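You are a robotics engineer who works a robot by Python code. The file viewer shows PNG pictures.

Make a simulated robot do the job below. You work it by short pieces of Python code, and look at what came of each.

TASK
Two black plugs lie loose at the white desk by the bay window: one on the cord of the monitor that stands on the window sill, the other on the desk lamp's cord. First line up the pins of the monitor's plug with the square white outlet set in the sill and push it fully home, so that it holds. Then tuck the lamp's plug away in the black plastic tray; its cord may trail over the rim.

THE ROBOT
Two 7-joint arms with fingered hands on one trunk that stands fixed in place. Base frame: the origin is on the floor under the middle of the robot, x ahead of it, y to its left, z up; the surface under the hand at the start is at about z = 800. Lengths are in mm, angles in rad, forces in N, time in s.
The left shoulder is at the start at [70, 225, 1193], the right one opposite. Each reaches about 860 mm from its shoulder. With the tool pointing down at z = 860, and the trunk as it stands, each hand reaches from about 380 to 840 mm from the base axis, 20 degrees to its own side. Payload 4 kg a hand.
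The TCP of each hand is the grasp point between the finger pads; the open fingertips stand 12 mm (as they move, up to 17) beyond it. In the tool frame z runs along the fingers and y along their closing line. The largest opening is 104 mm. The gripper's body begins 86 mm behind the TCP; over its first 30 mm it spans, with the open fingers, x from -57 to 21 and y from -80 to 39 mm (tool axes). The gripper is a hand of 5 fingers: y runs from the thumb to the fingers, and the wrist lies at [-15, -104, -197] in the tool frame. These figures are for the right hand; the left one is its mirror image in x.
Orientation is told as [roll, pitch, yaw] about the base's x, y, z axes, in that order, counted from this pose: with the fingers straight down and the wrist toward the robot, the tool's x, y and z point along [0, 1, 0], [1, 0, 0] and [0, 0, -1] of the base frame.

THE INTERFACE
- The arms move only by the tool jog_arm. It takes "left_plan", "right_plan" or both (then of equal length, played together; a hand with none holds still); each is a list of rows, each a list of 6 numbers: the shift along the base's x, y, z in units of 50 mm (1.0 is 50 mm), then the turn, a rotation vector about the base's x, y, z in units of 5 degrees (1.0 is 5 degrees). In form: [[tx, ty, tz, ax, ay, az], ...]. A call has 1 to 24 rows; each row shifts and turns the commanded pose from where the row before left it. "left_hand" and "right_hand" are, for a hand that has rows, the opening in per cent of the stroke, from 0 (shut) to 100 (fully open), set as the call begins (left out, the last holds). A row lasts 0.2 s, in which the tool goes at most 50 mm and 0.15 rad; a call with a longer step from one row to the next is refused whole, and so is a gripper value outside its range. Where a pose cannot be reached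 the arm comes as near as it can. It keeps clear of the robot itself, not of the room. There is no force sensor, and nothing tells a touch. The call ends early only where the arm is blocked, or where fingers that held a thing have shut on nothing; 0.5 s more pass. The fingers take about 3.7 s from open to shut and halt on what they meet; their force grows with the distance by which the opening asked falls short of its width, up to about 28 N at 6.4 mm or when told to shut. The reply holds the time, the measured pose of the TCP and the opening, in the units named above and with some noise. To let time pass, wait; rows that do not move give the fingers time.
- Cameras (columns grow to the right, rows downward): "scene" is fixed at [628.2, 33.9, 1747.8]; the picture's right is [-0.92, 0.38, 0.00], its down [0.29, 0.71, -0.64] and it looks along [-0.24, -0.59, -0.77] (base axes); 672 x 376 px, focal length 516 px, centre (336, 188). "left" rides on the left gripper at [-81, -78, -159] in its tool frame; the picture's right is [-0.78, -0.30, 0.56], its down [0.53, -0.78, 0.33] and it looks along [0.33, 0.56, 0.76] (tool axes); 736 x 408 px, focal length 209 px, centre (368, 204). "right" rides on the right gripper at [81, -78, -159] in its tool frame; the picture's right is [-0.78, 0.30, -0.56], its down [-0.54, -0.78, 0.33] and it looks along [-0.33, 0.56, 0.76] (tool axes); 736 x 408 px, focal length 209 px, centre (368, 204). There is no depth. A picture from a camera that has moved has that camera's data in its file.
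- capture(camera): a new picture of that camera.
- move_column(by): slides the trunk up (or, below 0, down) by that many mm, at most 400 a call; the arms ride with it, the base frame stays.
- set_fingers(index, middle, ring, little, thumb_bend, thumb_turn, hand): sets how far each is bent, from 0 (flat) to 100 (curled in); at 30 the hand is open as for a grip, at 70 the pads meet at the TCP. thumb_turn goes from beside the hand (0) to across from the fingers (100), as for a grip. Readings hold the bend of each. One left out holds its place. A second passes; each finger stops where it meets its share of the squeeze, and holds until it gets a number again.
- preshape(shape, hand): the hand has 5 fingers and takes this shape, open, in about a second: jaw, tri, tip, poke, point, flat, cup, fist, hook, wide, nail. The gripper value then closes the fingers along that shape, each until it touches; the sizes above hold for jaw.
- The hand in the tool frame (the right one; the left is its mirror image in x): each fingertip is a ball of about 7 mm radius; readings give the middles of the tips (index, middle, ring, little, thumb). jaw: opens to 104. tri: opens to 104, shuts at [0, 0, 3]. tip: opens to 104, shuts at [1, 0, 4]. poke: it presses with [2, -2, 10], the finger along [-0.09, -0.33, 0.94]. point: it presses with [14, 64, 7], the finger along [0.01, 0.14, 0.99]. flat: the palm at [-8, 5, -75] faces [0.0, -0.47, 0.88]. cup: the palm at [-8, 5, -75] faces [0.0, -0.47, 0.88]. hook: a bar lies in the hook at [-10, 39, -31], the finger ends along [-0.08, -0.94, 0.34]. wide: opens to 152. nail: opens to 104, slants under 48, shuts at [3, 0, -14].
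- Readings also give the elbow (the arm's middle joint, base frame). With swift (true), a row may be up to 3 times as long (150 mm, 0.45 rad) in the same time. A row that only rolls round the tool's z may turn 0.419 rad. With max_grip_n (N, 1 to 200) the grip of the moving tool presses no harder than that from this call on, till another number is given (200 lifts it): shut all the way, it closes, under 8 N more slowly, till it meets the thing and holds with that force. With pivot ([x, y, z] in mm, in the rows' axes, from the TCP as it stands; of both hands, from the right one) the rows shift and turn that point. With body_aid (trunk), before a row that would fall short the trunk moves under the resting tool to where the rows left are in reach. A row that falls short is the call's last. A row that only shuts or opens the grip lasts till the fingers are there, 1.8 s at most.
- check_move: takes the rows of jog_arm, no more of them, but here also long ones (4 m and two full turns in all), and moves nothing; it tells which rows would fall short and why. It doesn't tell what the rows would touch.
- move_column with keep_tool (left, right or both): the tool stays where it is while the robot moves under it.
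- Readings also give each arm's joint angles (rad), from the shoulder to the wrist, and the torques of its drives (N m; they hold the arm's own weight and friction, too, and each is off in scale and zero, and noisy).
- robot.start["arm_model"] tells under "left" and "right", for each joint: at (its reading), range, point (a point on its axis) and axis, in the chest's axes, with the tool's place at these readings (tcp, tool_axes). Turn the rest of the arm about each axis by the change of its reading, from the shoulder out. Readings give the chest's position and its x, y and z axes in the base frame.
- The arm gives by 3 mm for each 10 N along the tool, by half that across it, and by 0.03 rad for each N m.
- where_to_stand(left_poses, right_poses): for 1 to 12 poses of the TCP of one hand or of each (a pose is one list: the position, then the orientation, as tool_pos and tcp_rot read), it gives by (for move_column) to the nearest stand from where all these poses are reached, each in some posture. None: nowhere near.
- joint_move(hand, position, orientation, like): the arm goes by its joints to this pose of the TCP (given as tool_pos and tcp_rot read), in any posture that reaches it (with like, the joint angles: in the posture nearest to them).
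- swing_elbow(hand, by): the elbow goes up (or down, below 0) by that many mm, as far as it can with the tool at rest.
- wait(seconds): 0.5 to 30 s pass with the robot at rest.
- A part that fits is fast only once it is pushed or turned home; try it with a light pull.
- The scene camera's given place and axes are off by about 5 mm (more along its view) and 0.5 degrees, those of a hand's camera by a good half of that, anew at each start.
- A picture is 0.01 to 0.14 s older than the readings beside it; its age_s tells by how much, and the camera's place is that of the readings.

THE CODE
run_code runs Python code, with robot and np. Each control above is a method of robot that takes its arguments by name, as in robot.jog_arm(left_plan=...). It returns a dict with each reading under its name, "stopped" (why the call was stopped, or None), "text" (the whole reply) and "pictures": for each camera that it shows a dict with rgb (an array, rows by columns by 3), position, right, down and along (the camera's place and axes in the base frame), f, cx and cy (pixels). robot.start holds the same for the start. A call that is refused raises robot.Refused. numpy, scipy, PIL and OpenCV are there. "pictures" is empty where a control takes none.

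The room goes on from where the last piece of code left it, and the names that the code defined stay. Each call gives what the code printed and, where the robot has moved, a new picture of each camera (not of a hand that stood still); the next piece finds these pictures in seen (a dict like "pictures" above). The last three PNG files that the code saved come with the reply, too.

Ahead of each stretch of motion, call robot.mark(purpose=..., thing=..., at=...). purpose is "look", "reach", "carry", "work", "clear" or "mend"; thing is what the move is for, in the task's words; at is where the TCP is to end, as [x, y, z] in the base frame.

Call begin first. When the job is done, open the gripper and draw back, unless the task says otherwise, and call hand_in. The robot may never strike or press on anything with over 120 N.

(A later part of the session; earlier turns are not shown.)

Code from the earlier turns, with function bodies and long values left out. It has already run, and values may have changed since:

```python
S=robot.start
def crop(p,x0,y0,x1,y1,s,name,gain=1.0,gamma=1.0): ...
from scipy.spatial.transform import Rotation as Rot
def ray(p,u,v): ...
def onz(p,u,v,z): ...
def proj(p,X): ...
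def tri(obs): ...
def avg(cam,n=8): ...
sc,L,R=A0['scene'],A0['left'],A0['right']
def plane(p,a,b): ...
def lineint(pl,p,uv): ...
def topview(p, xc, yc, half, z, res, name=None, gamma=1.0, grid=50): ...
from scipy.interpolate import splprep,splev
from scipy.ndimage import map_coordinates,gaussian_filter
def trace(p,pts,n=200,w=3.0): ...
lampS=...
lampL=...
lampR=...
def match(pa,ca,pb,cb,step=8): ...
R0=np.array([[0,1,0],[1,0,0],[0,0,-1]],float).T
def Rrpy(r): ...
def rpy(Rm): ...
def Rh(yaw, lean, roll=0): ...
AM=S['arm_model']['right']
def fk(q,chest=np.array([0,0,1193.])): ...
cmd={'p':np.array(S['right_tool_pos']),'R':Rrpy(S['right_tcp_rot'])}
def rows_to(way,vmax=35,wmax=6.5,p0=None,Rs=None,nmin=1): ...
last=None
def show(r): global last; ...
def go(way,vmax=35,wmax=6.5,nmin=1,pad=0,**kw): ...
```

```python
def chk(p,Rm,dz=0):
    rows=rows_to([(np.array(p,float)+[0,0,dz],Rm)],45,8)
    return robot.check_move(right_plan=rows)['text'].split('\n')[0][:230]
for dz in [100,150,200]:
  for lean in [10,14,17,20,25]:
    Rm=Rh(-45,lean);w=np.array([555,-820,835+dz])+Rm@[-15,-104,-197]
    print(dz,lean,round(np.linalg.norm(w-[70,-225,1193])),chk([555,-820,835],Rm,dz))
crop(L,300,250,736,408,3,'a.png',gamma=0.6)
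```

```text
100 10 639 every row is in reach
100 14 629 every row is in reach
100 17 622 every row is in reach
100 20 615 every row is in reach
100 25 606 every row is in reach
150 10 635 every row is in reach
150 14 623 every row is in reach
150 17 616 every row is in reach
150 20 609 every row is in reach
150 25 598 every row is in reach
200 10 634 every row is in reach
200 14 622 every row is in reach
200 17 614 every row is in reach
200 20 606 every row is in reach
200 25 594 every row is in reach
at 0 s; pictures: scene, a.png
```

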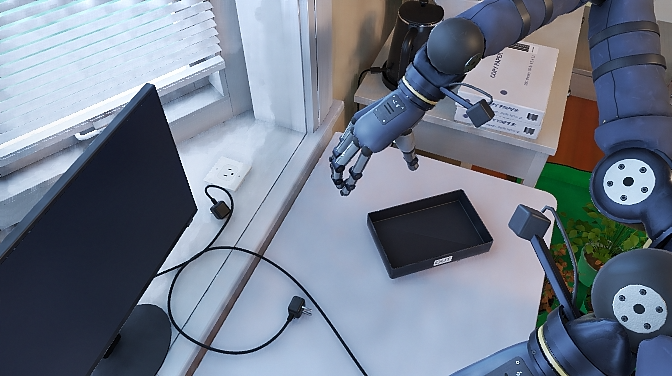

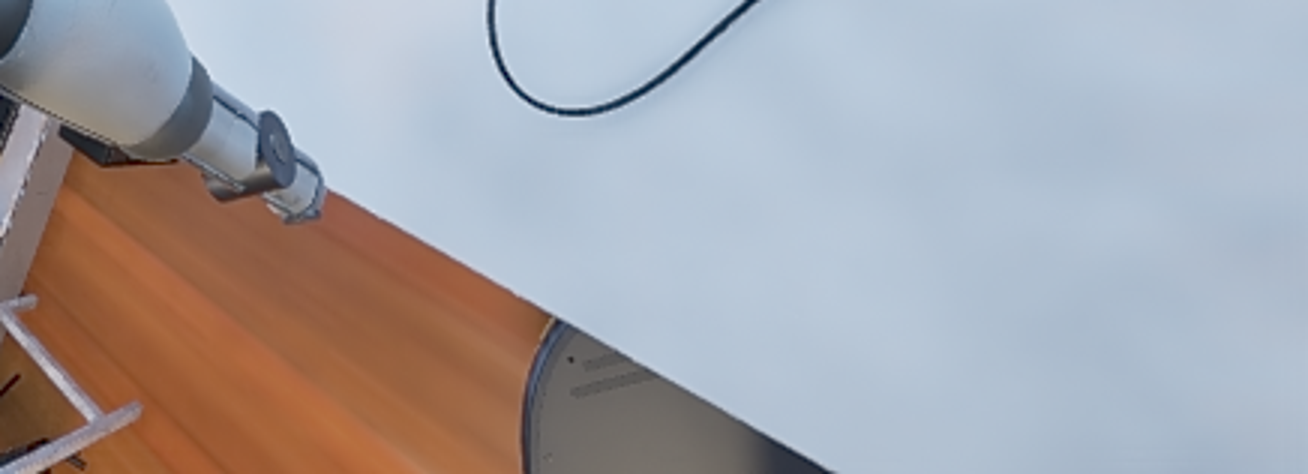

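```python
robot.mark(purpose="reach",thing="the monitor's plug",at=[598,-705,835])
r=robot.move_column(by=-150)
cmd['p']=cmd['p']+[0,0,-150];show(r)
V={}
V['a']=avg('right',6)
r=go([([535,-600,935],Rh(-62,10))],vmax=25,wmax=6.5)
V['b']=avg('right',8)
print(proj(V['b'],[[598,-705,835],[555,-820,820]]))
u,v=proj(V['b'],[598,-705,835]).astype(int)
crop(V['b'],u-50,v-45,u+60,v+45,9,'a.png',gamma=0.7)
```

```text
t 2.4 stopped None pos [370.1, -423.7, 992.4] rot [0.001, 0.001, 0.001] gap 103.8
 err [ 0.5 -0.1  0.4] [0.0, 0.0, 0.0] chest [-0.6, -0.7, 1044.3] elbow [-41.8, -493.8, 1198.6]
 bend [30.0, 30.0, 30.0, 30.0, 30.0, 97.0] tips [[6.5, 58.1, 3.9], [-11.1, 58.8, 4.0], [-28.2, 59.2, -0.2], [-42.7, 57.1, -19.4], [-0.1, -59.4, 2.1]]
 q [0.707, 2.211, -0.524, 2.206, 1.932, -0.885, 0.309] tau [0.11, 7.78, 6.65, -3.16, -0.53, 0.82, 0.18]
t 4.9 stopped None pos [533.6, -600.8, 933.2] rot [0.0, -0.175, -1.087] gap 103.8
 err [-1.4 -0.8 -1.8] [-0.02, -0.01, -0.28] chest [0.0, -0.6, 1042.8] elbow [169.7, -477.8, 1228.3]
 bend [30.0, 30.0, 30.0, 30.0, 30.0, 97.0] tips [[6.5, 58.1, 3.9], [-11.1, 58.8, 4.0], [-28.2, 59.2, -0.2], [-42.7, 57.1, -19.4], [-0.1, -59.4, 2.1]]
 q [-0.4, 2.264, -0.007, 1.616, 1.309, -0.956, 1.62] tau [8.78, 10.89, 5.99, -4.03, -1.31, 0.21, 0.25]
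[[341.1 199.1]
 [384.7 199.5]]
at 5 s; pictures: scene, right, left, a.png
```

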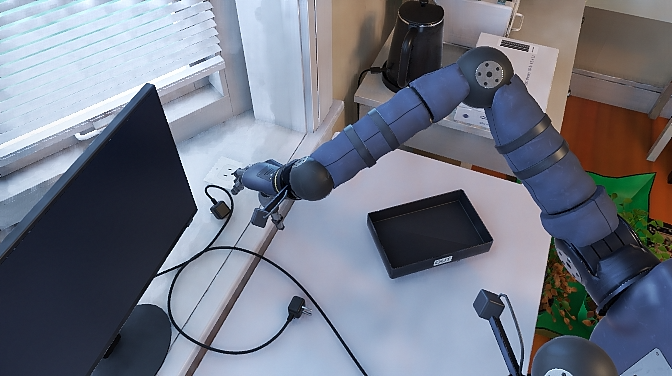

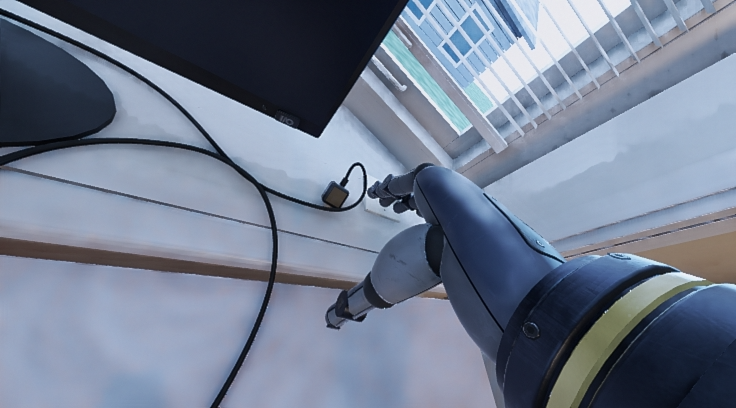

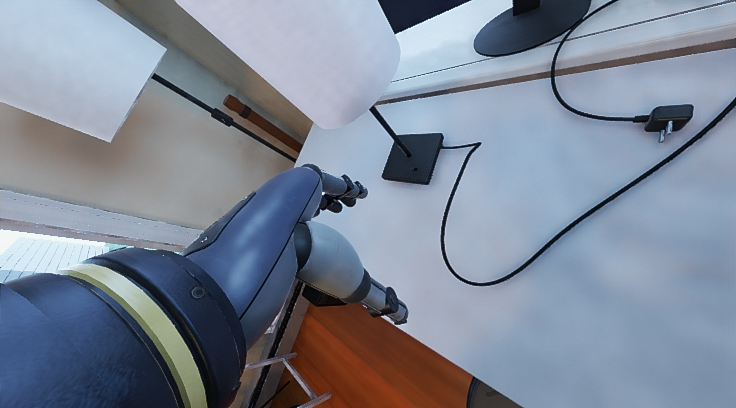

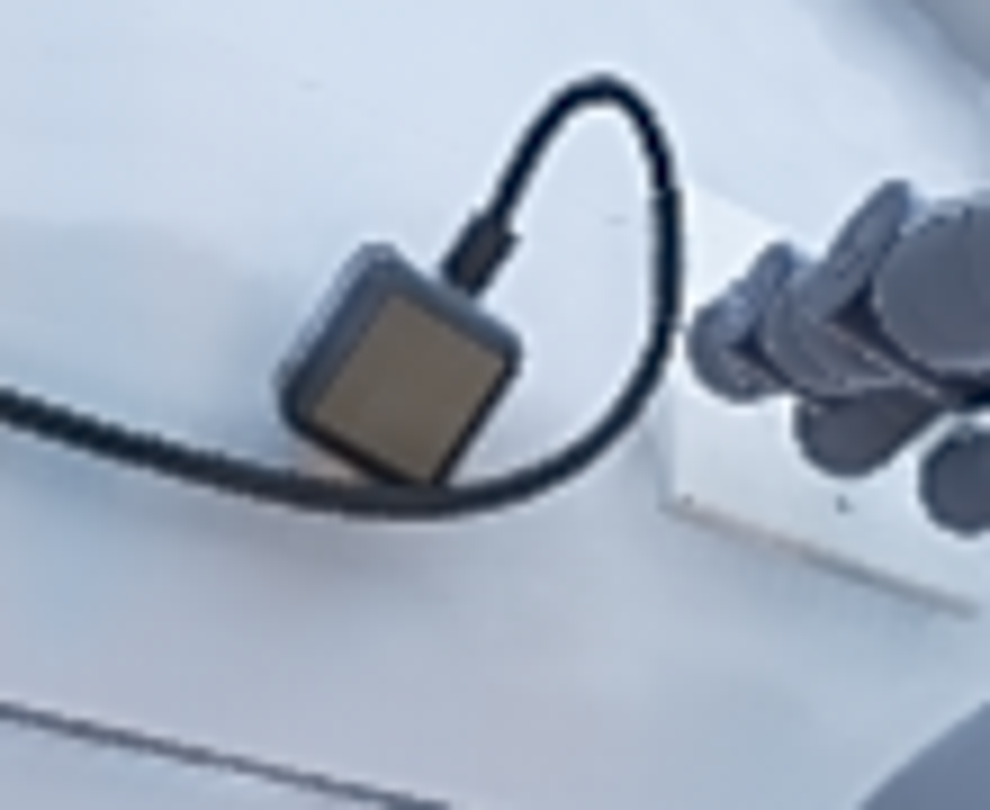

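```python
sc1=avg('scene',6)
L1=avg('left',8)
crop(V['b'],314,170,358,214,22,'a.png',gamma=0.6)
crop(sc,202,190,240,228,25,'b.png',gamma=0.6)
crop(V['a'],0,0,736,408,2,'c.png',gamma=0.8)
print(V['b']['position'],proj(V['a'],[598,-705,835]))
```

```text
[ 558.1 -469.6 1077.2] [445.  228.1]
at 5 s; pictures: a.png, b.png, c.png
```

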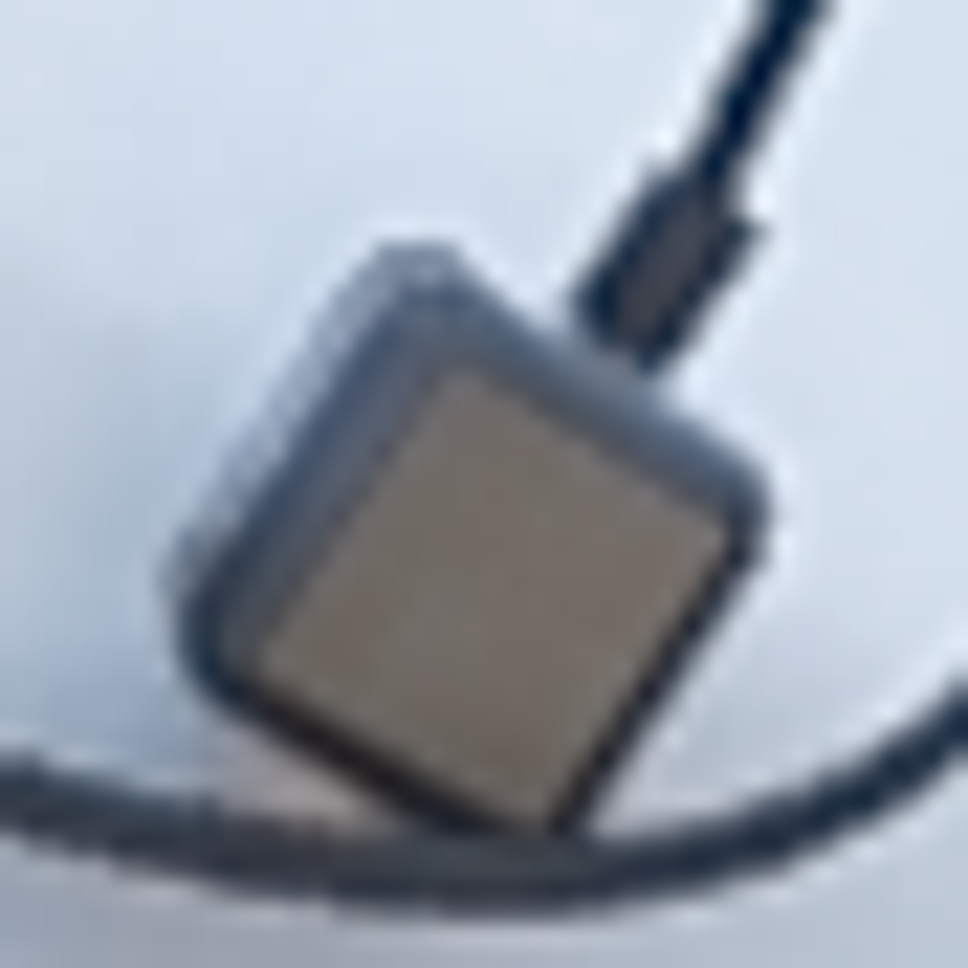

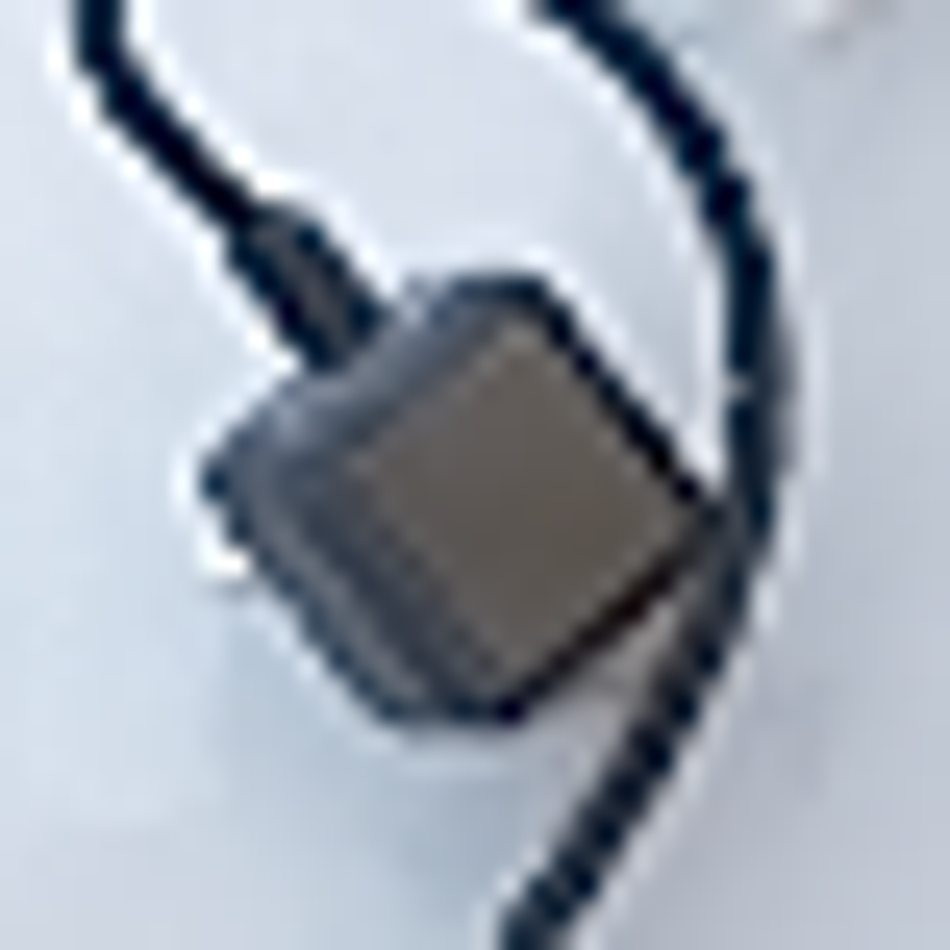

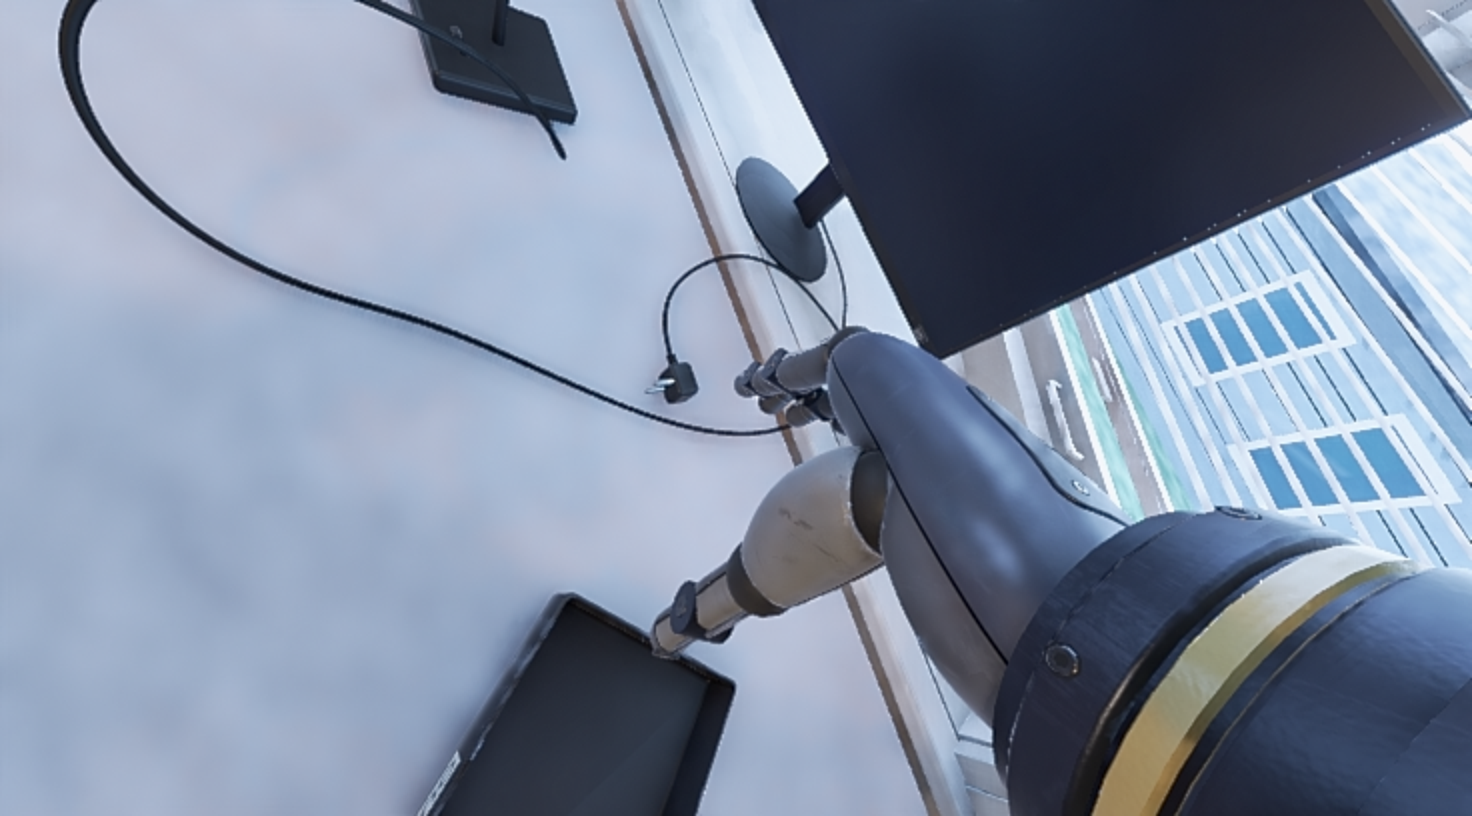

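```python
from scipy.optimize import least_squares
Vb=V['b']
cb=np.array([(455,365),(735,528),(525,845),(250,665),(708,200)])/22+[314,170]
cs=np.array([(355,460),(525,320),(695,520),(520,680),(255,222)])/25+[202,190]
for a,b in zip(cb,cs): print(tri([(Vb,*a),(sc1,*b)]))
print('screw',tri([(Vb,384.7,209.9),(sc,239.2,176.2)]))
print('corner',tri([(Vb,291+670/9,154+505/9),(sc,190+490/11,145+505/11)]))
print('mon',tri([(Vb,318,137.5),(sc,197.5,209.5),(V['a'],472,180)]))
def mod(x):
    Rp=Rot.from_rotvec(x[3:6]).as_matrix();l,w,e,d=x[6:10]
    P=np.array([[l/2,w/2,0],[l/2,-w/2,0],[-l/2,-w/2,0],[-l/2,w/2,0],[e,0,-d]])
    return P@Rp.T+x[:3],Rp
def res(x):
    P,_=mod(x)
    return np.r_[(proj(Vb,P)-cb).ravel()/.3,(proj(sc1,P)+x[10:12]-cs).ravel()/.3,x[10:12]/3,(x[9]-11)/3]
x0=np.r_[598,-705,840,Rot.from_euler('ZYX',[-70,-20,20],degrees=True).as_rotvec(),28,24,38,11,0,0]
f=least_squares(res,x0);x=f.x
print(x,f.fun);P,Rp=mod(x);print(Rp.round(2).tolist(),Rot.from_matrix(Rp).as_euler('ZYX',degrees=True))
print(np.sqrt(np.diag(np.linalg.inv(f.jac.T@f.jac))).round(2).tolist())
monS=trace(sc,[(130+x/4,130+y/4) for x,y in [(325,273),(304,240),(325,223),(375,236),(405,275),(407,325),(380,385),(345,435),(310,473),(230,528),(170,557),(110,582)]],120,2.5)
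monB=trace(Vb,[(291+x/9,154+y/9) for x,y in [(505,200),(550,120),(605,88),(655,150),(670,260),(650,380),(560,470),(420,505),(200,470),(0,405)]]+[(262,187),(225,157),(185,113),(140,77),(70,40),(10,15)],240,2.5)
match(sc,monS,Vb,monB,6)
plB=plane(Vb,(10,168),(370,251))
for uv in [(130+500/4,130+335/4),(130+420/4,130+462/4),(130+205/4,130+795/4)]:
    print('seam',lineint(plB,sc,uv))
for uv in [(520+200/5,20+385/5),(520+1070/5,20+288/5)]: print(lineint(plB,L,uv))
for uv in [(270+305/5,100),(270+573/5,100+720/5)]: print(lineint(plB,R,uv))
```

```text
(array([ 610.5, -678.2,  872.3]), [4.1, 4.1])
(array([ 593.1, -693. ,  867.7]), [3.0, 3.0])
(array([ 584.3, -676.4,  852.9]), [4.1, 4.1])
(array([ 602.2, -657.2,  863.5]), [3.7, 3.7])
(array([ 612.8, -708. ,  871.3]), [4.2, 4.2])
screw (array([ 536.1, -797. ,  822.1]), [2.5, 2.5])
corner (array([ 557.9, -766.5,  809.6]), [3.4, 3.4])
mon (array([ 644.6, -630.5,  948.4]), [7.9, 1.1, 6.8])
[ 598.8 -671.5  863.9   -0.4   -0.7   -1.    23.6   20.8   29.9   12.7    0.2   -3.6] [ 0.3 -0.9 -1.2  1.   0.2 -0.8  0.2  1.   0.7 -0.4 -0.7  0.3  0.5 -1.4  0.1  0.4 -0.1 -0.4  0.2  1.2  0.1 -1.2  0.6]
[[0.34, 0.88, -0.34], [-0.61, 0.48, 0.63], [0.72, -0.01, 0.7]] [-60.5 -45.7  -1. ]
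[1.18, 5.86, 6.17, 0.08, 0.07, 0.03, 0.7, 0.76, 1.05, 2.55, 0.76, 0.22]
0 [(5, [612.0, -673.0, 917.0])]
6 [(9, [619.0, -710.0, 901.0])]
12 [(17, [608.0, -763.0, 858.0])]
18 [(25, [590.0, -804.0, 800.0])]
24 [(25, [581.0, -733.0, 860.0])]
30 [(25, [577.0, -670.0, 911.0])]
36 [(14, [581.0, -584.0, 994.0]), (33, [574.0, -680.0, 876.0])]
42 [(39, [580.0, -683.0, 849.0])]
48 [(45, [591.0, -669.0, 844.0])]
54 [(51, [603.0, -663.0, 832.0])]
60 [(57, [616.0, -655.0, 825.0])]
66 [(63, [630.0, -647.0, 818.0]), (147, [629.0, -503.0, 1009.0]), (155, [629.0, -500.0, 1013.0]), (158, [629.0, -499.0, 1015.0]), (163, [628.0, -497.0, 1017.0]), (165, [628.0, -497.0, 1017.0]), (169, [628.0, -496.0, 1019.0]), (171, [628.0, -495.0, 1020.0]), (173, [628.0, -494.0, 1020.0]), (176, [628.0, -494.0, 1021.0])]
72 [(69, [644.0, -640.0, 812.0]), (150, [640.0, -505.0, 998.0]), (156, [640.0, -503.0, 1001.0]), (158, [640.0, -502.0, 1002.0]), (162, [640.0, -500.0, 1004.0]), (164, [640.0, -500.0, 1005.0]), (166, [640.0, -499.0, 1006.0]), (169, [640.0, -498.0, 1007.0]), (171, [640.0, -497.0, 1008.0]), (173, [640.0, -496.0, 1009.0]), (175, [640.0, -496.0, 1009.0]), (177, [640.0, -495.0, 1010.0]), (179, [640.0, -495.0, 1011.0]), (181, [640.0, -494.0, 1011.0]), (184, [640.0, -493.0, 1012.0]), (186, [640.0, -493.0, 1013.0]), (188, [640.0, -492.0, 1014.0]), (190, [640.0, -491.0, 1014.0]), (193, [639.0, -491.0, 1015.0]), (195, [639.0, -490.0, 1015.0]), (198, [639.0, -489.0, 1016.0]), (200, [639.0, -489.0, 1017.0]), (202, [639.0, -489.0, 1017.0]), (206, [639.0, -488.0, 1018.0]), (209, [639.0, -487.0, 1019.0]), (211, [639.0, -487.0, 1019.0]), (213, [639.0, -486.0, 1019.0]), (215, [639.0, -486.0, 1020.0])]
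78 [(75, [657.0, -633.0, 807.0]), (89, [655.0, -579.0, 880.0]), (118, [653.0, -532.0, 950.0]), (125, [653.0, -525.0, 960.0]), (129, [653.0, -522.0, 965.0]), (131, [653.0, -521.0, 967.0]), (133, [653.0, -519.0, 969.0]), (135, [653.0, -518.0, 971.0]), (139, [653.0, -515.0, 975.0]), (180, [651.0, -496.0, 1000.0]), (182, [651.0, -496.0, 1001.0]), (185, [651.0, -495.0, 1002.0]), (187, [651.0, -494.0, 1002.0]), (191, [651.0, -493.0, 1004.0]), (194, [651.0, -492.0, 1004.0]), (196, [651.0, -491.0, 1005.0]), (200, [651.0, -490.0, 1006.0]), (202, [651.0, -490.0, 1007.0]), (205, [651.0, -489.0, 1008.0]), (208, [651.0, -488.0, 1008.0]), (211, [651.0, -487.0, 1009.0]), (213, [651.0, -487.0, 1009.0]), (216, [650.0, -486.0, 1010.0]), (219, [650.0, -486.0, 1011.0]), (221, [650.0, -485.0, 1011.0]), (224, [650.0, -484.0, 1012.0]), (226, [650.0, -484.0, 1012.0]), (228, [650.0, -484.0, 1013.0]), (231, [650.0, -483.0, 1013.0]), (233, [650.0, -483.0, 1013.0]), (235, [650.0, -482.0, 1014.0]), (237, [650.0, -482.0, 1014.0])]
84 [(89, [670.0, -597.0, 847.0]), (100, [669.0, -568.0, 888.0]), (117, [667.0, -542.0, 929.0]), (119, [667.0, -540.0, 932.0]), (126, [667.0, -532.0, 944.0]), (128, [667.0, -531.0, 947.0]), (131, [667.0, -528.0, 951.0]), (133, [666.0, -526.0, 953.0]), (137, [666.0, -523.0, 958.0]), (141, [666.0, -520.0, 963.0]), (145, [666.0, -518.0, 966.0]), (182, [664.0, -499.0, 990.0]), (185, [664.0, -498.0, 991.0]), (188, [664.0, -497.0, 992.0]), (193, [664.0, -495.0, 994.0]), (196, [664.0, -494.0, 995.0]), (201, [664.0, -493.0, 997.0]), (205, [663.0, -491.0, 998.0]), (208, [663.0, -491.0, 999.0]), (212, [663.0, -489.0, 1000.0]), (215, [663.0, -489.0, 1001.0]), (219, [663.0, -488.0, 1002.0]), (222, [663.0, -487.0, 1002.0]), (225, [663.0, -486.0, 1003.0]), (227, [663.0, -486.0, 1003.0]),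 (231, [663.0, -485.0, 1004.0]), (233, [662.0, -484.0, 1005.0]), (235, [662.0, -484.0, 1005.0]), (238, [662.0, -483.0, 1006.0])]
90 [(89, [688.0, -616.0, 811.0]), (100, [685.0, -582.0, 860.0]), (115, [682.0, -554.0, 904.0]), (131, [681.0, -535.0, 934.0]), (134, [681.0, -533.0, 938.0]), (136, [681.0, -531.0, 941.0]), (139, [680.0, -528.0, 945.0]), (186, [678.0, -501.0, 980.0]), (193, [677.0, -498.0, 983.0]), (200, [677.0, -496.0, 986.0]), (206, [676.0, -494.0, 988.0]), (211, [676.0, -492.0, 990.0]), (216, [676.0, -490.0, 991.0]), (220, [676.0, -489.0, 992.0]), (224, [676.0, -488.0, 993.0]), (228, [675.0, -487.0, 994.0]), (231, [675.0, -486.0, 995.0]), (235, [675.0, -485.0, 996.0])]
96 [(114, [698.0, -567.0, 879.0]), (132, [696.0, -542.0, 918.0]), (135, [695.0, -539.0, 923.0]), (138, [695.0, -536.0, 928.0]), (141, [695.0, -533.0, 932.0]), (145, [694.0, -530.0, 937.0]), (188, [691.0, -503.0, 970.0]), (191, [691.0, -502.0, 972.0]), (206, [690.0, -496.0, 978.0]), (216, [689.0, -493.0, 981.0]), (223, [689.0, -490.0, 984.0]), (228, [688.0, -489.0, 985.0]), (232, [688.0, -488.0, 986.0])]
102 [(122, [713.0, -565.0, 880.0]), (133, [711.0, -550.0, 904.0]), (136, [710.0, -547.0, 909.0]), (139, [710.0, -543.0, 914.0]), (141, [710.0, -541.0, 917.0]), (145, [709.0, -537.0, 923.0]), (174, [706.0, -515.0, 952.0]), (205, [703.0, -500.0, 969.0]), (210, [703.0, -498.0, 971.0])]
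108 [(133, [727.0, -559.0, 887.0]), (137, [726.0, -554.0, 895.0]), (139, [725.0, -552.0, 898.0]), (141, [725.0, -549.0, 902.0]), (145, [724.0, -545.0, 908.0]), (160, [722.0, -531.0, 928.0]), (162, [722.0, -529.0, 930.0]), (169, [721.0, -524.0, 936.0])]
114 [(150, [739.0, -547.0, 901.0]), (154, [738.0, -543.0, 907.0]), (159, [737.0, -538.0, 914.0]), (161, [737.0, -536.0, 916.0]), (169, [735.0, -530.0, 925.0])]
seam [ 511.1 -822.2  631.7]
seam [ 589.3 -718.4  668.2]
seam [ 767.6 -594.9  586.4]
[ 735.2 -463.6  825.7]
[ 576.4 -625.1  823.3]
[ 907.4 -293.7  820.4]
[ 554.9 -646.8  823.2]
at 5 s; pictures: none, as the robot has not moved
```

```python
robot.mark(purpose="look",thing="the pins of the monitor's plug and the outlet",at=[485,-820,878])
r=go([([495,-715,918],Rh(-62,10)),([485,-820,878],Rh(-62,10))],vmax=25)
V['c']=avg('right',10)
print(proj(V['c'],[[598,-685,845],[555,-820,825]]))
u,v=proj(V['c'],[598,-685,845]).astype(int)
crop(V['c'],u-50,v-45,u+60,v+45,10,'a.png',gamma=0.7);print(u-50,v-45)
u,v=proj(V['c'],[555,-820,825]).astype(int)
crop(V['c'],u-60,v-55,u+60,v+55,9,'b.png',gamma=1.5);print(u-60,v-55)
```

```text
t 7.5 stopped None pos [485.6, -819.1, 879.8] rot [-0.001, -0.177, -1.085] gap 103.8
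 err [0.6 0.9 1.8] [-0.15, -0.02, -0.18] chest [0.4, -0.3, 1043.2] elbow [162.8, -528.7, 1131.9]
 bend [30.0, 30.0, 30.0, 30.0, 30.0, 97.0] tips [[6.5, 58.1, 3.9], [-11.1, 58.8, 4.0], [-28.2, 59.2, -0.2], [-42.7, 57.1, -19.4], [-0.1, -59.4, 2.1]]
 q [-0.651, 1.955, 0.073, 0.96, 1.538, -0.646, 0.925] tau [7.51, 14.8, 5.47, -3.67, -0.89, 0.67, 0.18]
[[ 78.6 223.8]
 [299.3 208.1]]
28 178
239 153
at 8 s; pictures: scene, right, a.png, b.png
```

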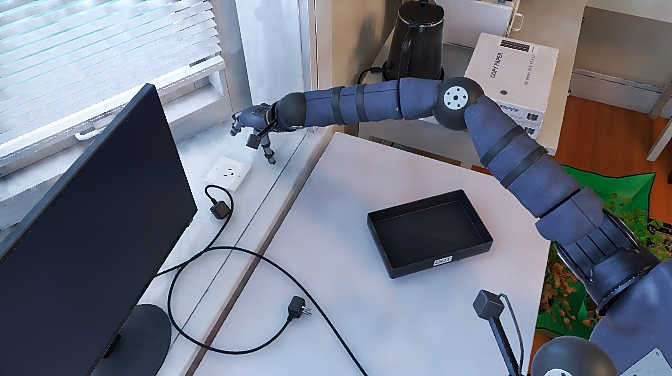

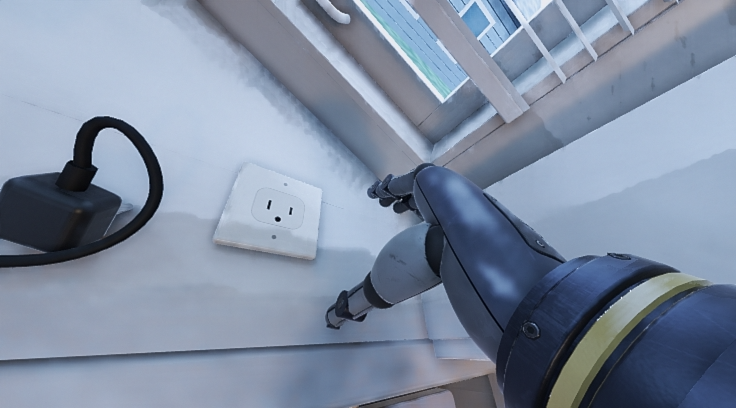

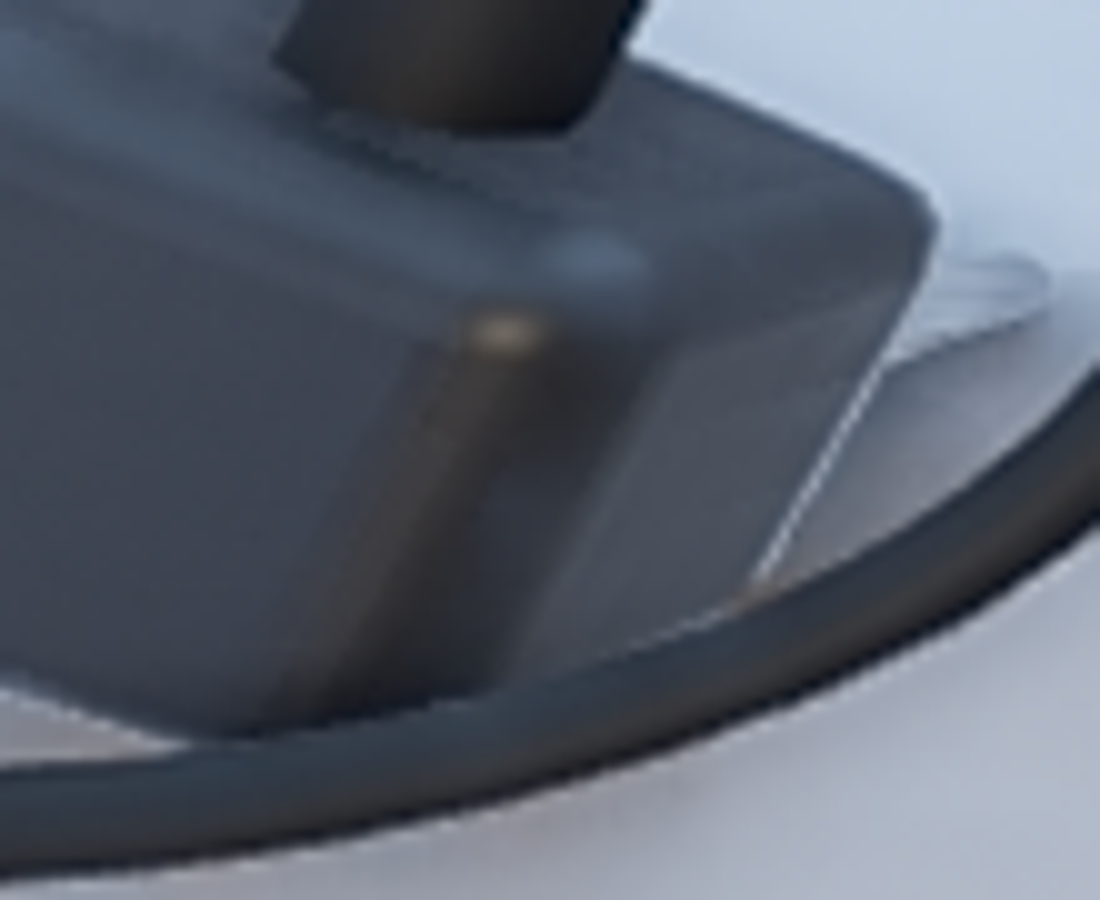

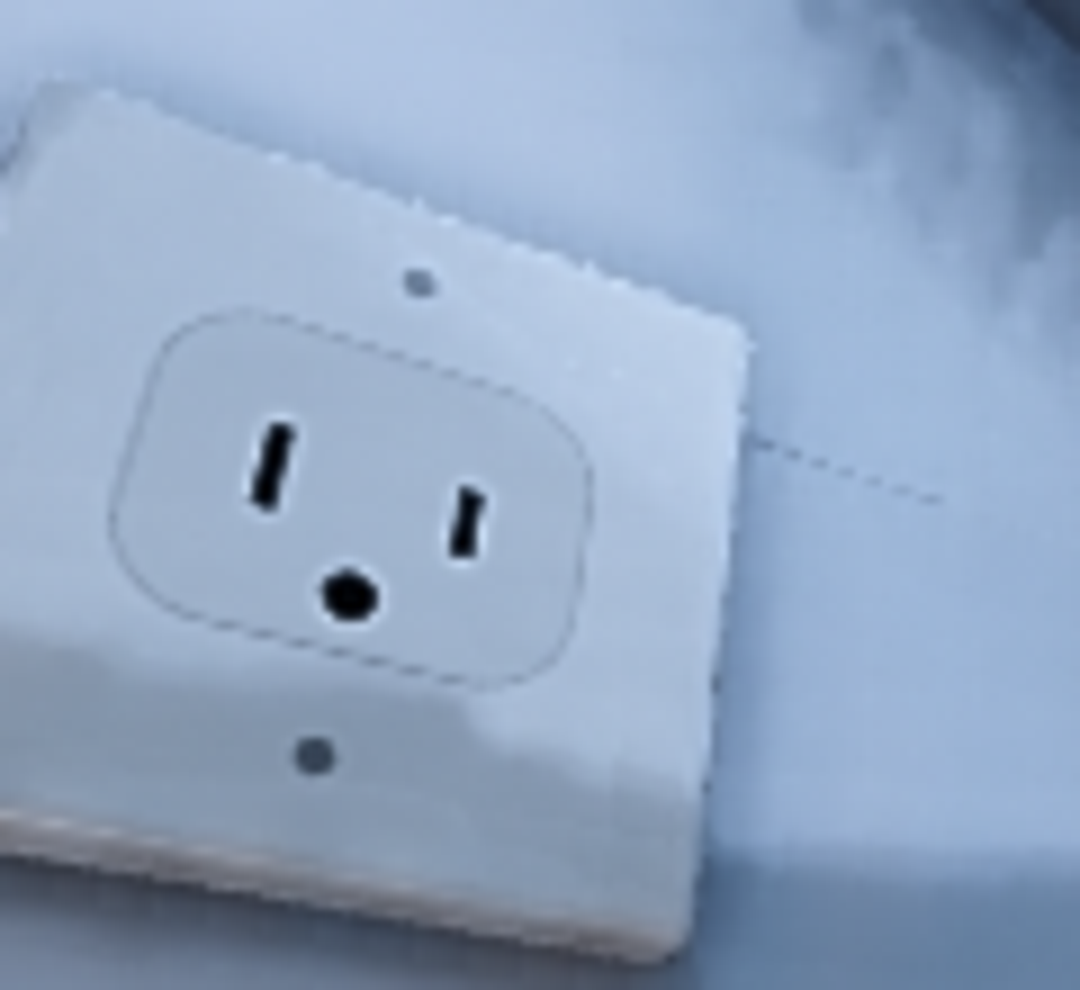

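```python
Vc=V['c'];sc2=avg('scene',6);rc=last
crop(Vc,0,105,175,275,6,'a.png',gamma=0.6)
crop(Vc,315,165,425,340,6,'b.png',gamma=0.8)
crop(sc2,200,90,310,225,8,'c.png',gamma=0.8)
Rt=Rrpy(rc['right_tcp_rot'])
print(Rt.T@(Vc['position']-np.array(rc['right_tool_pos'])),[(Rt.T@Vc[k]).round(4).tolist() for k in ['right','down','along']])
print(fk(rc['right_joint angles'],np.array(rc['chest position']))[0])
```

```text
[  81.3  -79.4 -160. ] [[-0.7758, 0.2973, -0.5566], [-0.5361, -0.7758, 0.3327], [-0.3329, 0.5565, 0.7612]]
[ 485.5 -818.3  879.1]
at 8 s; pictures: a.png, b.png, c.png
```

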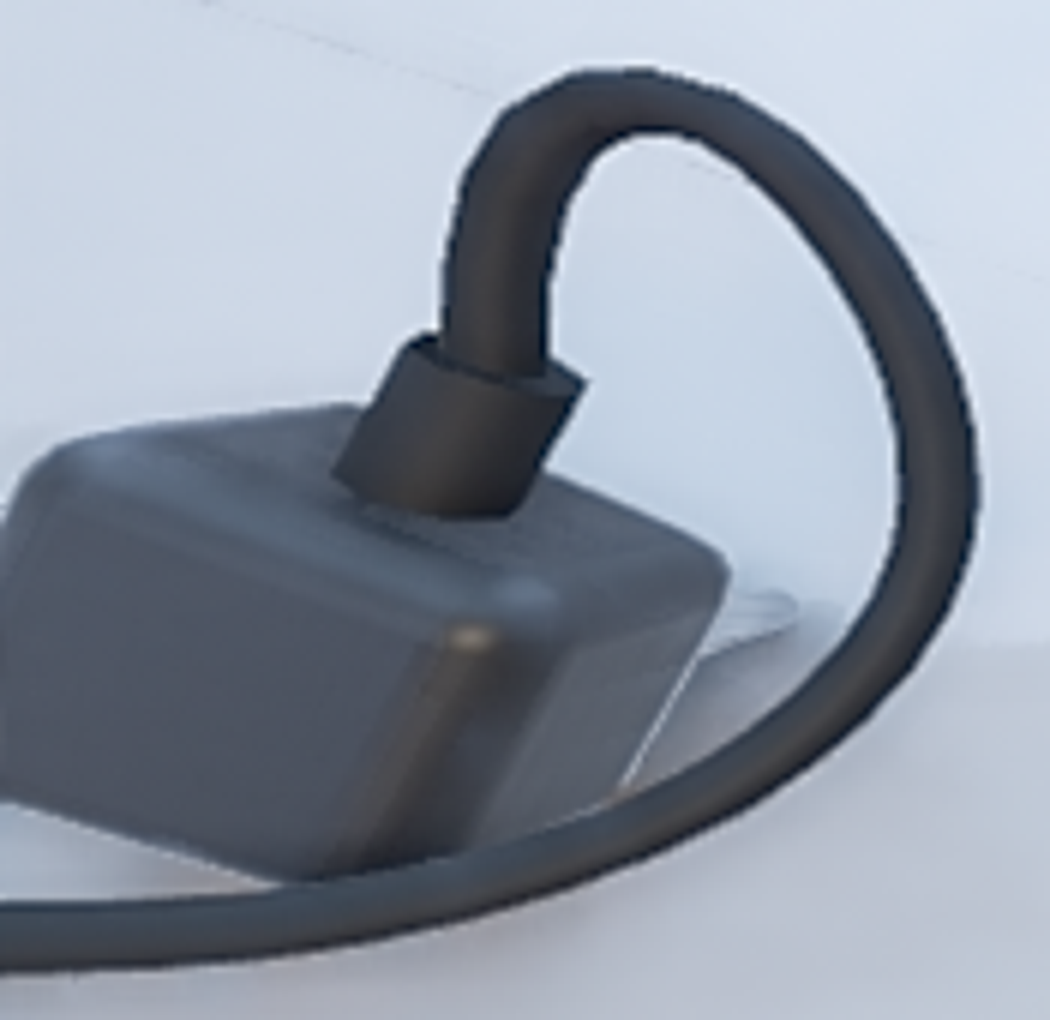

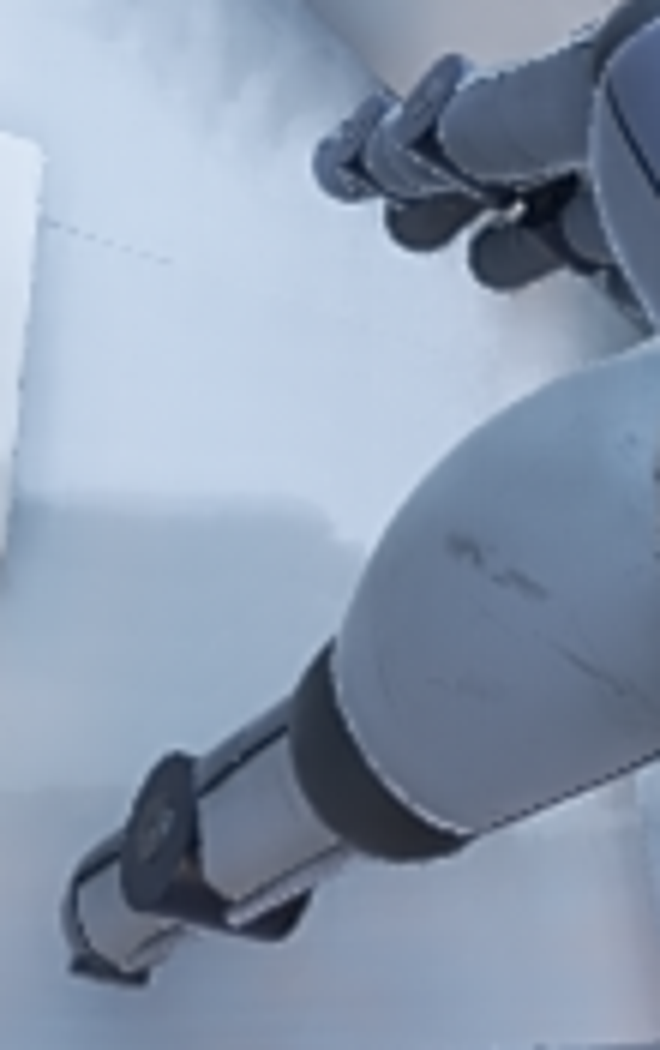

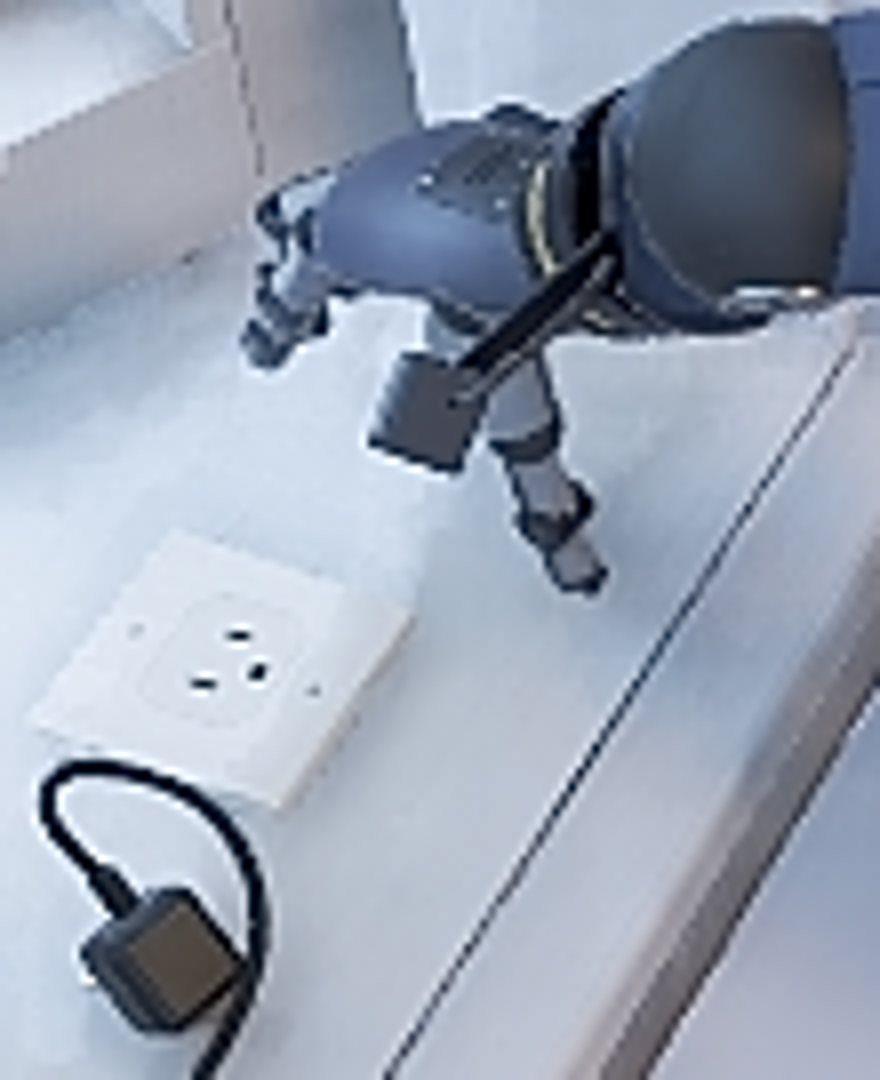

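```python
from scipy.spatial import ConvexHull
def camR(p): 
    M=np.array([p['right'],p['down'],p['along']],float).T
    u,s,vt=np.linalg.svd(M);return u@vt
def blob(p,u,v,r):
    g=np.asarray(p['rgb'],float).mean(2)
    yy,xx=np.mgrid[0:g.shape[0],0:g.shape[1]]+.5
    for i in range(3):
        m=(xx-u)**2+(yy-v)**2<r*r
        bg=np.median(g[((xx-u)**2+(yy-v)**2<(r+2)**2)&~m])
        w=np.clip(bg-g-0.15*(bg-g[m].min()),0,None)*m
        u,v=(w*xx).sum()/w.sum(),(w*yy).sum()/w.sum()
    return np.array([u,v])
oc=np.array([blob(Vc,239+x/9,153+y/9,r) for x,y,r in [(272,467,8),(466,522,7),(349,595,5),(314,756,4),(419,283,4)]])
os_=np.array([blob(sc,190+x/11,145+y/11,r) for x,y,r in [(390,335,2.6),(438,269,2.6),(463,319,2.4),(541,343,2),(296,262,2)]])
print(oc,os_)
for a,b in zip(oc,os_): print(tri([(Vc,*a),(sc,*b)]))
print('screw b,c',tri([(Vc,*oc[3]),(Vb,*blob(Vb,384.7,209.9,2))]))
print('relief',tri([(Vc,498/6,105+360/6),(Vb,*cb[4])]),tri([(Vc,498/6,105+360/6),(sc,*cs[4])]))
print('B',tri([(Vc,428/6,105+645/6),(Vb,*cb[1])]),tri([(Vc,428/6,105+645/6),(sc,*cs[1])]))
# mount as given
for p,rr in [(R,S),(Vc,rc)]:
    Rt=Rrpy(rr['right_tcp_rot']);print(Rt.T@(p['position']-np.array(rr['right_tool_pos'])))
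tips=np.array(rc['right_fingertips'])@Rt.T+np.array(rc['right_tool_pos'])
print((proj(Vc,tips)-[315,165])*6,(proj(sc2,tips)-[200,90])*8)
topview(Vc,556,-818,65,825,8,'a.png',1.5,20)
crop(L1,625,95,705,155,13,'b.png',gamma=0.7)
crop(V['a'],316,172,356,208,24,'c.png',gamma=0.7)
```

```text
[[269.2 204.8]
 [290.8 211.3]
 [277.9 219.3]
 [274.  237. ]
 [285.6 184.6]] [[225.5 175.5]
 [229.9 169.5]
 [232.2 174.1]
 [239.3 176.4]
 [217.  168.8]]
(array([ 564. , -779.9,  854.6]), [2.4, 2.4])
(array([ 550.1, -792. ,  856.5]), [2.5, 2.5])
(array([ 548.7, -777.2,  856.3]), [2.1, 2.1])
(array([ 536.3, -764.3,  857.4]), [1.2, 1.2])
(array([ 577.1, -807.9,  852.7]), [3.0, 3.0])
screw b,c (array([ 538.9, -771.5,  840.7]), [0.9, 0.9])
relief (array([ 613.3, -697.7,  875.7]), [0.2, 0.2]) (array([ 609. , -698.5,  884.8]), [2.5, 2.5])
B (array([ 593.1, -685.8,  870.4]), [1.2, 1.2]) (array([ 590.2, -686.6,  877. ]), [2.0, 2.0])
[  80.8  -77.6 -158.6]
[  81.3  -79.4 -160. ]
[[360.9 167.2]
 [434.  217.1]
 [516.4 257. ]
 [645.1 275. ]
 [154.7 869.5]] [[268.3 367.9]
 [310.2 334.7]
 [350.8 294.3]
 [390.5 230.8]
 [571.7 583.7]]
at 8 s; pictures: a.png, b.png, c.png
```

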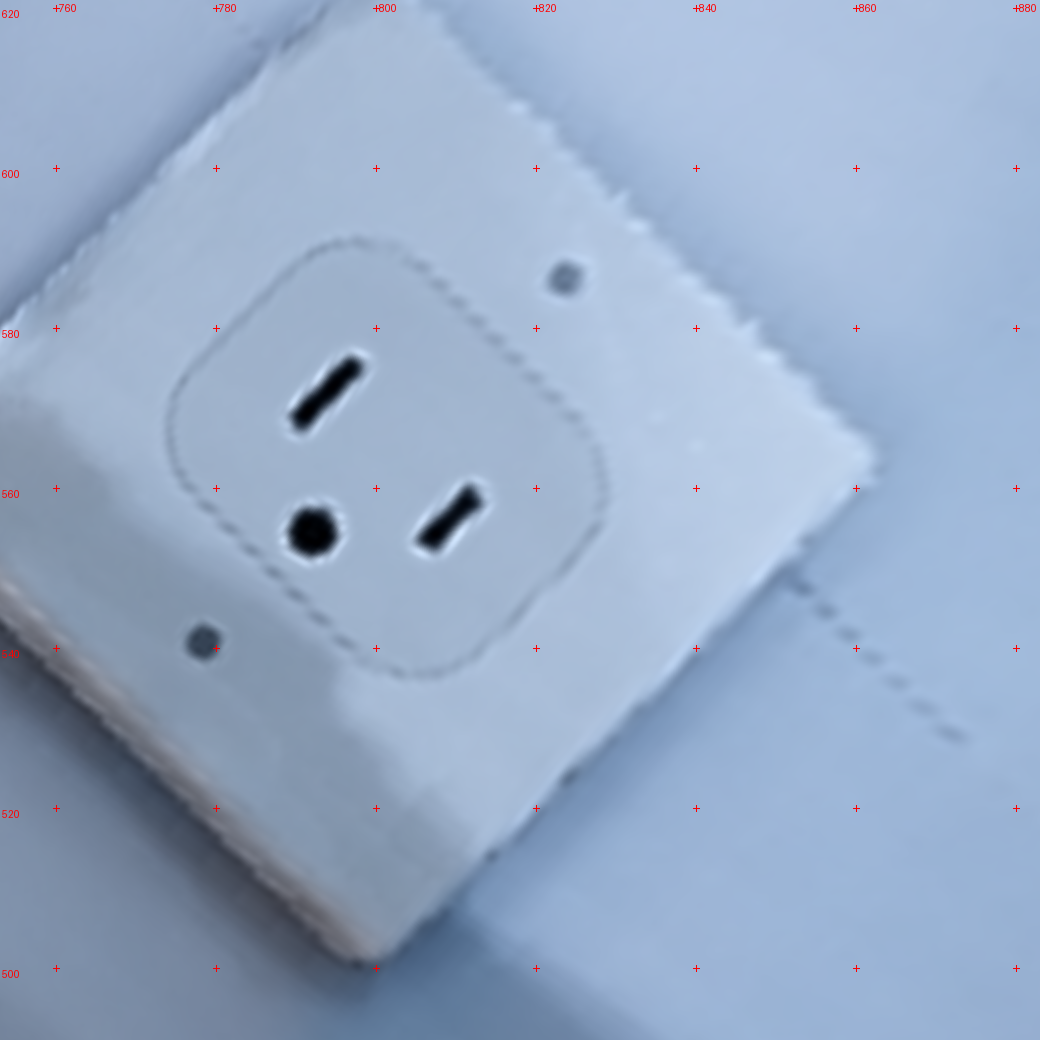

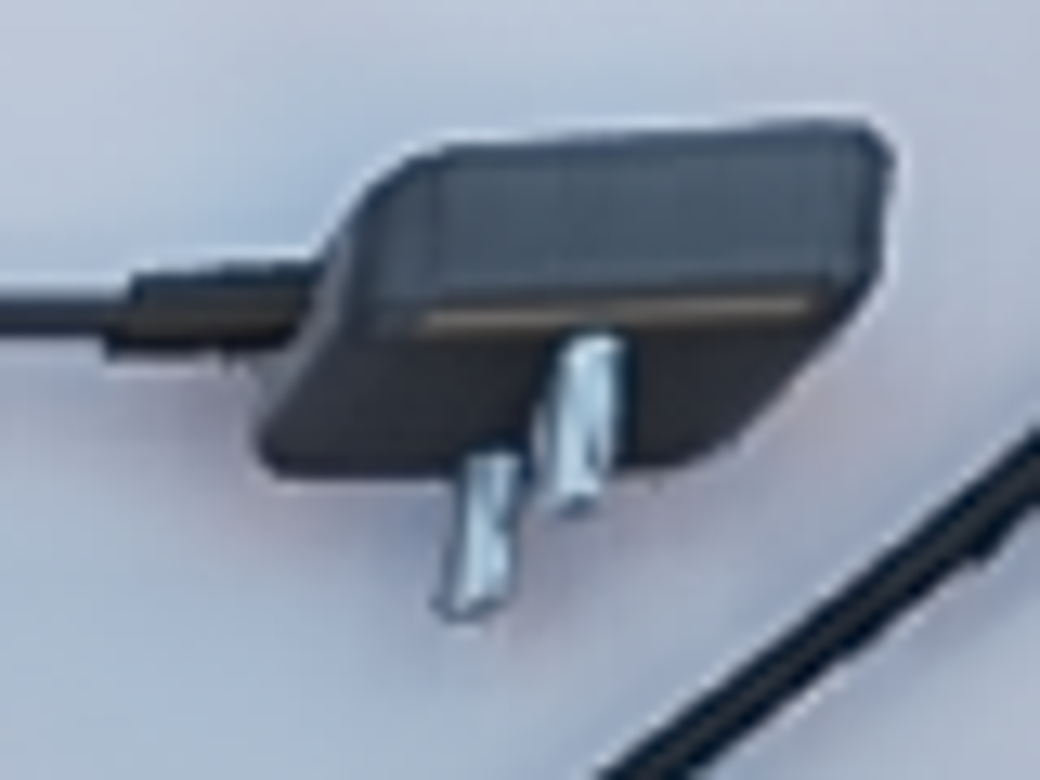

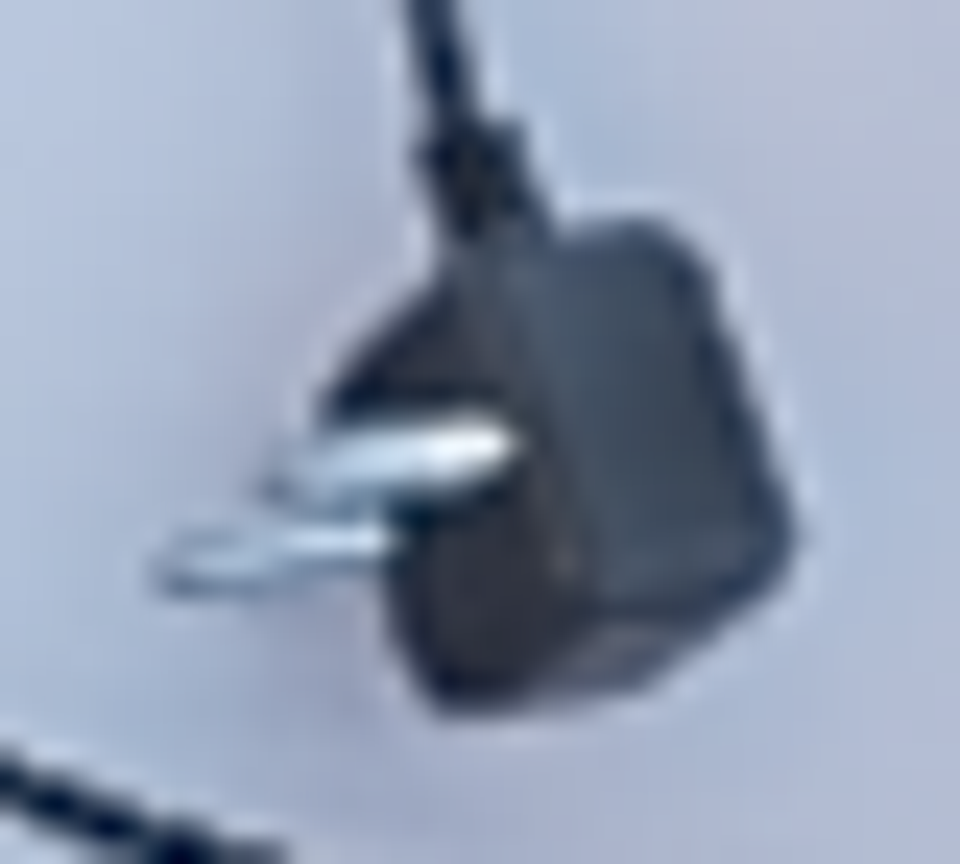

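```python
crop(Vb,0,0,736,408,2,'a.png',gamma=0.9)
crop(Vc,0,0,736,408,2,'b.png',gamma=0.9)
crop(sc,40,20,380,240,4,'c.png',gamma=1.2)
```

```text
at 8 s; pictures: a.png, b.png, c.png
```

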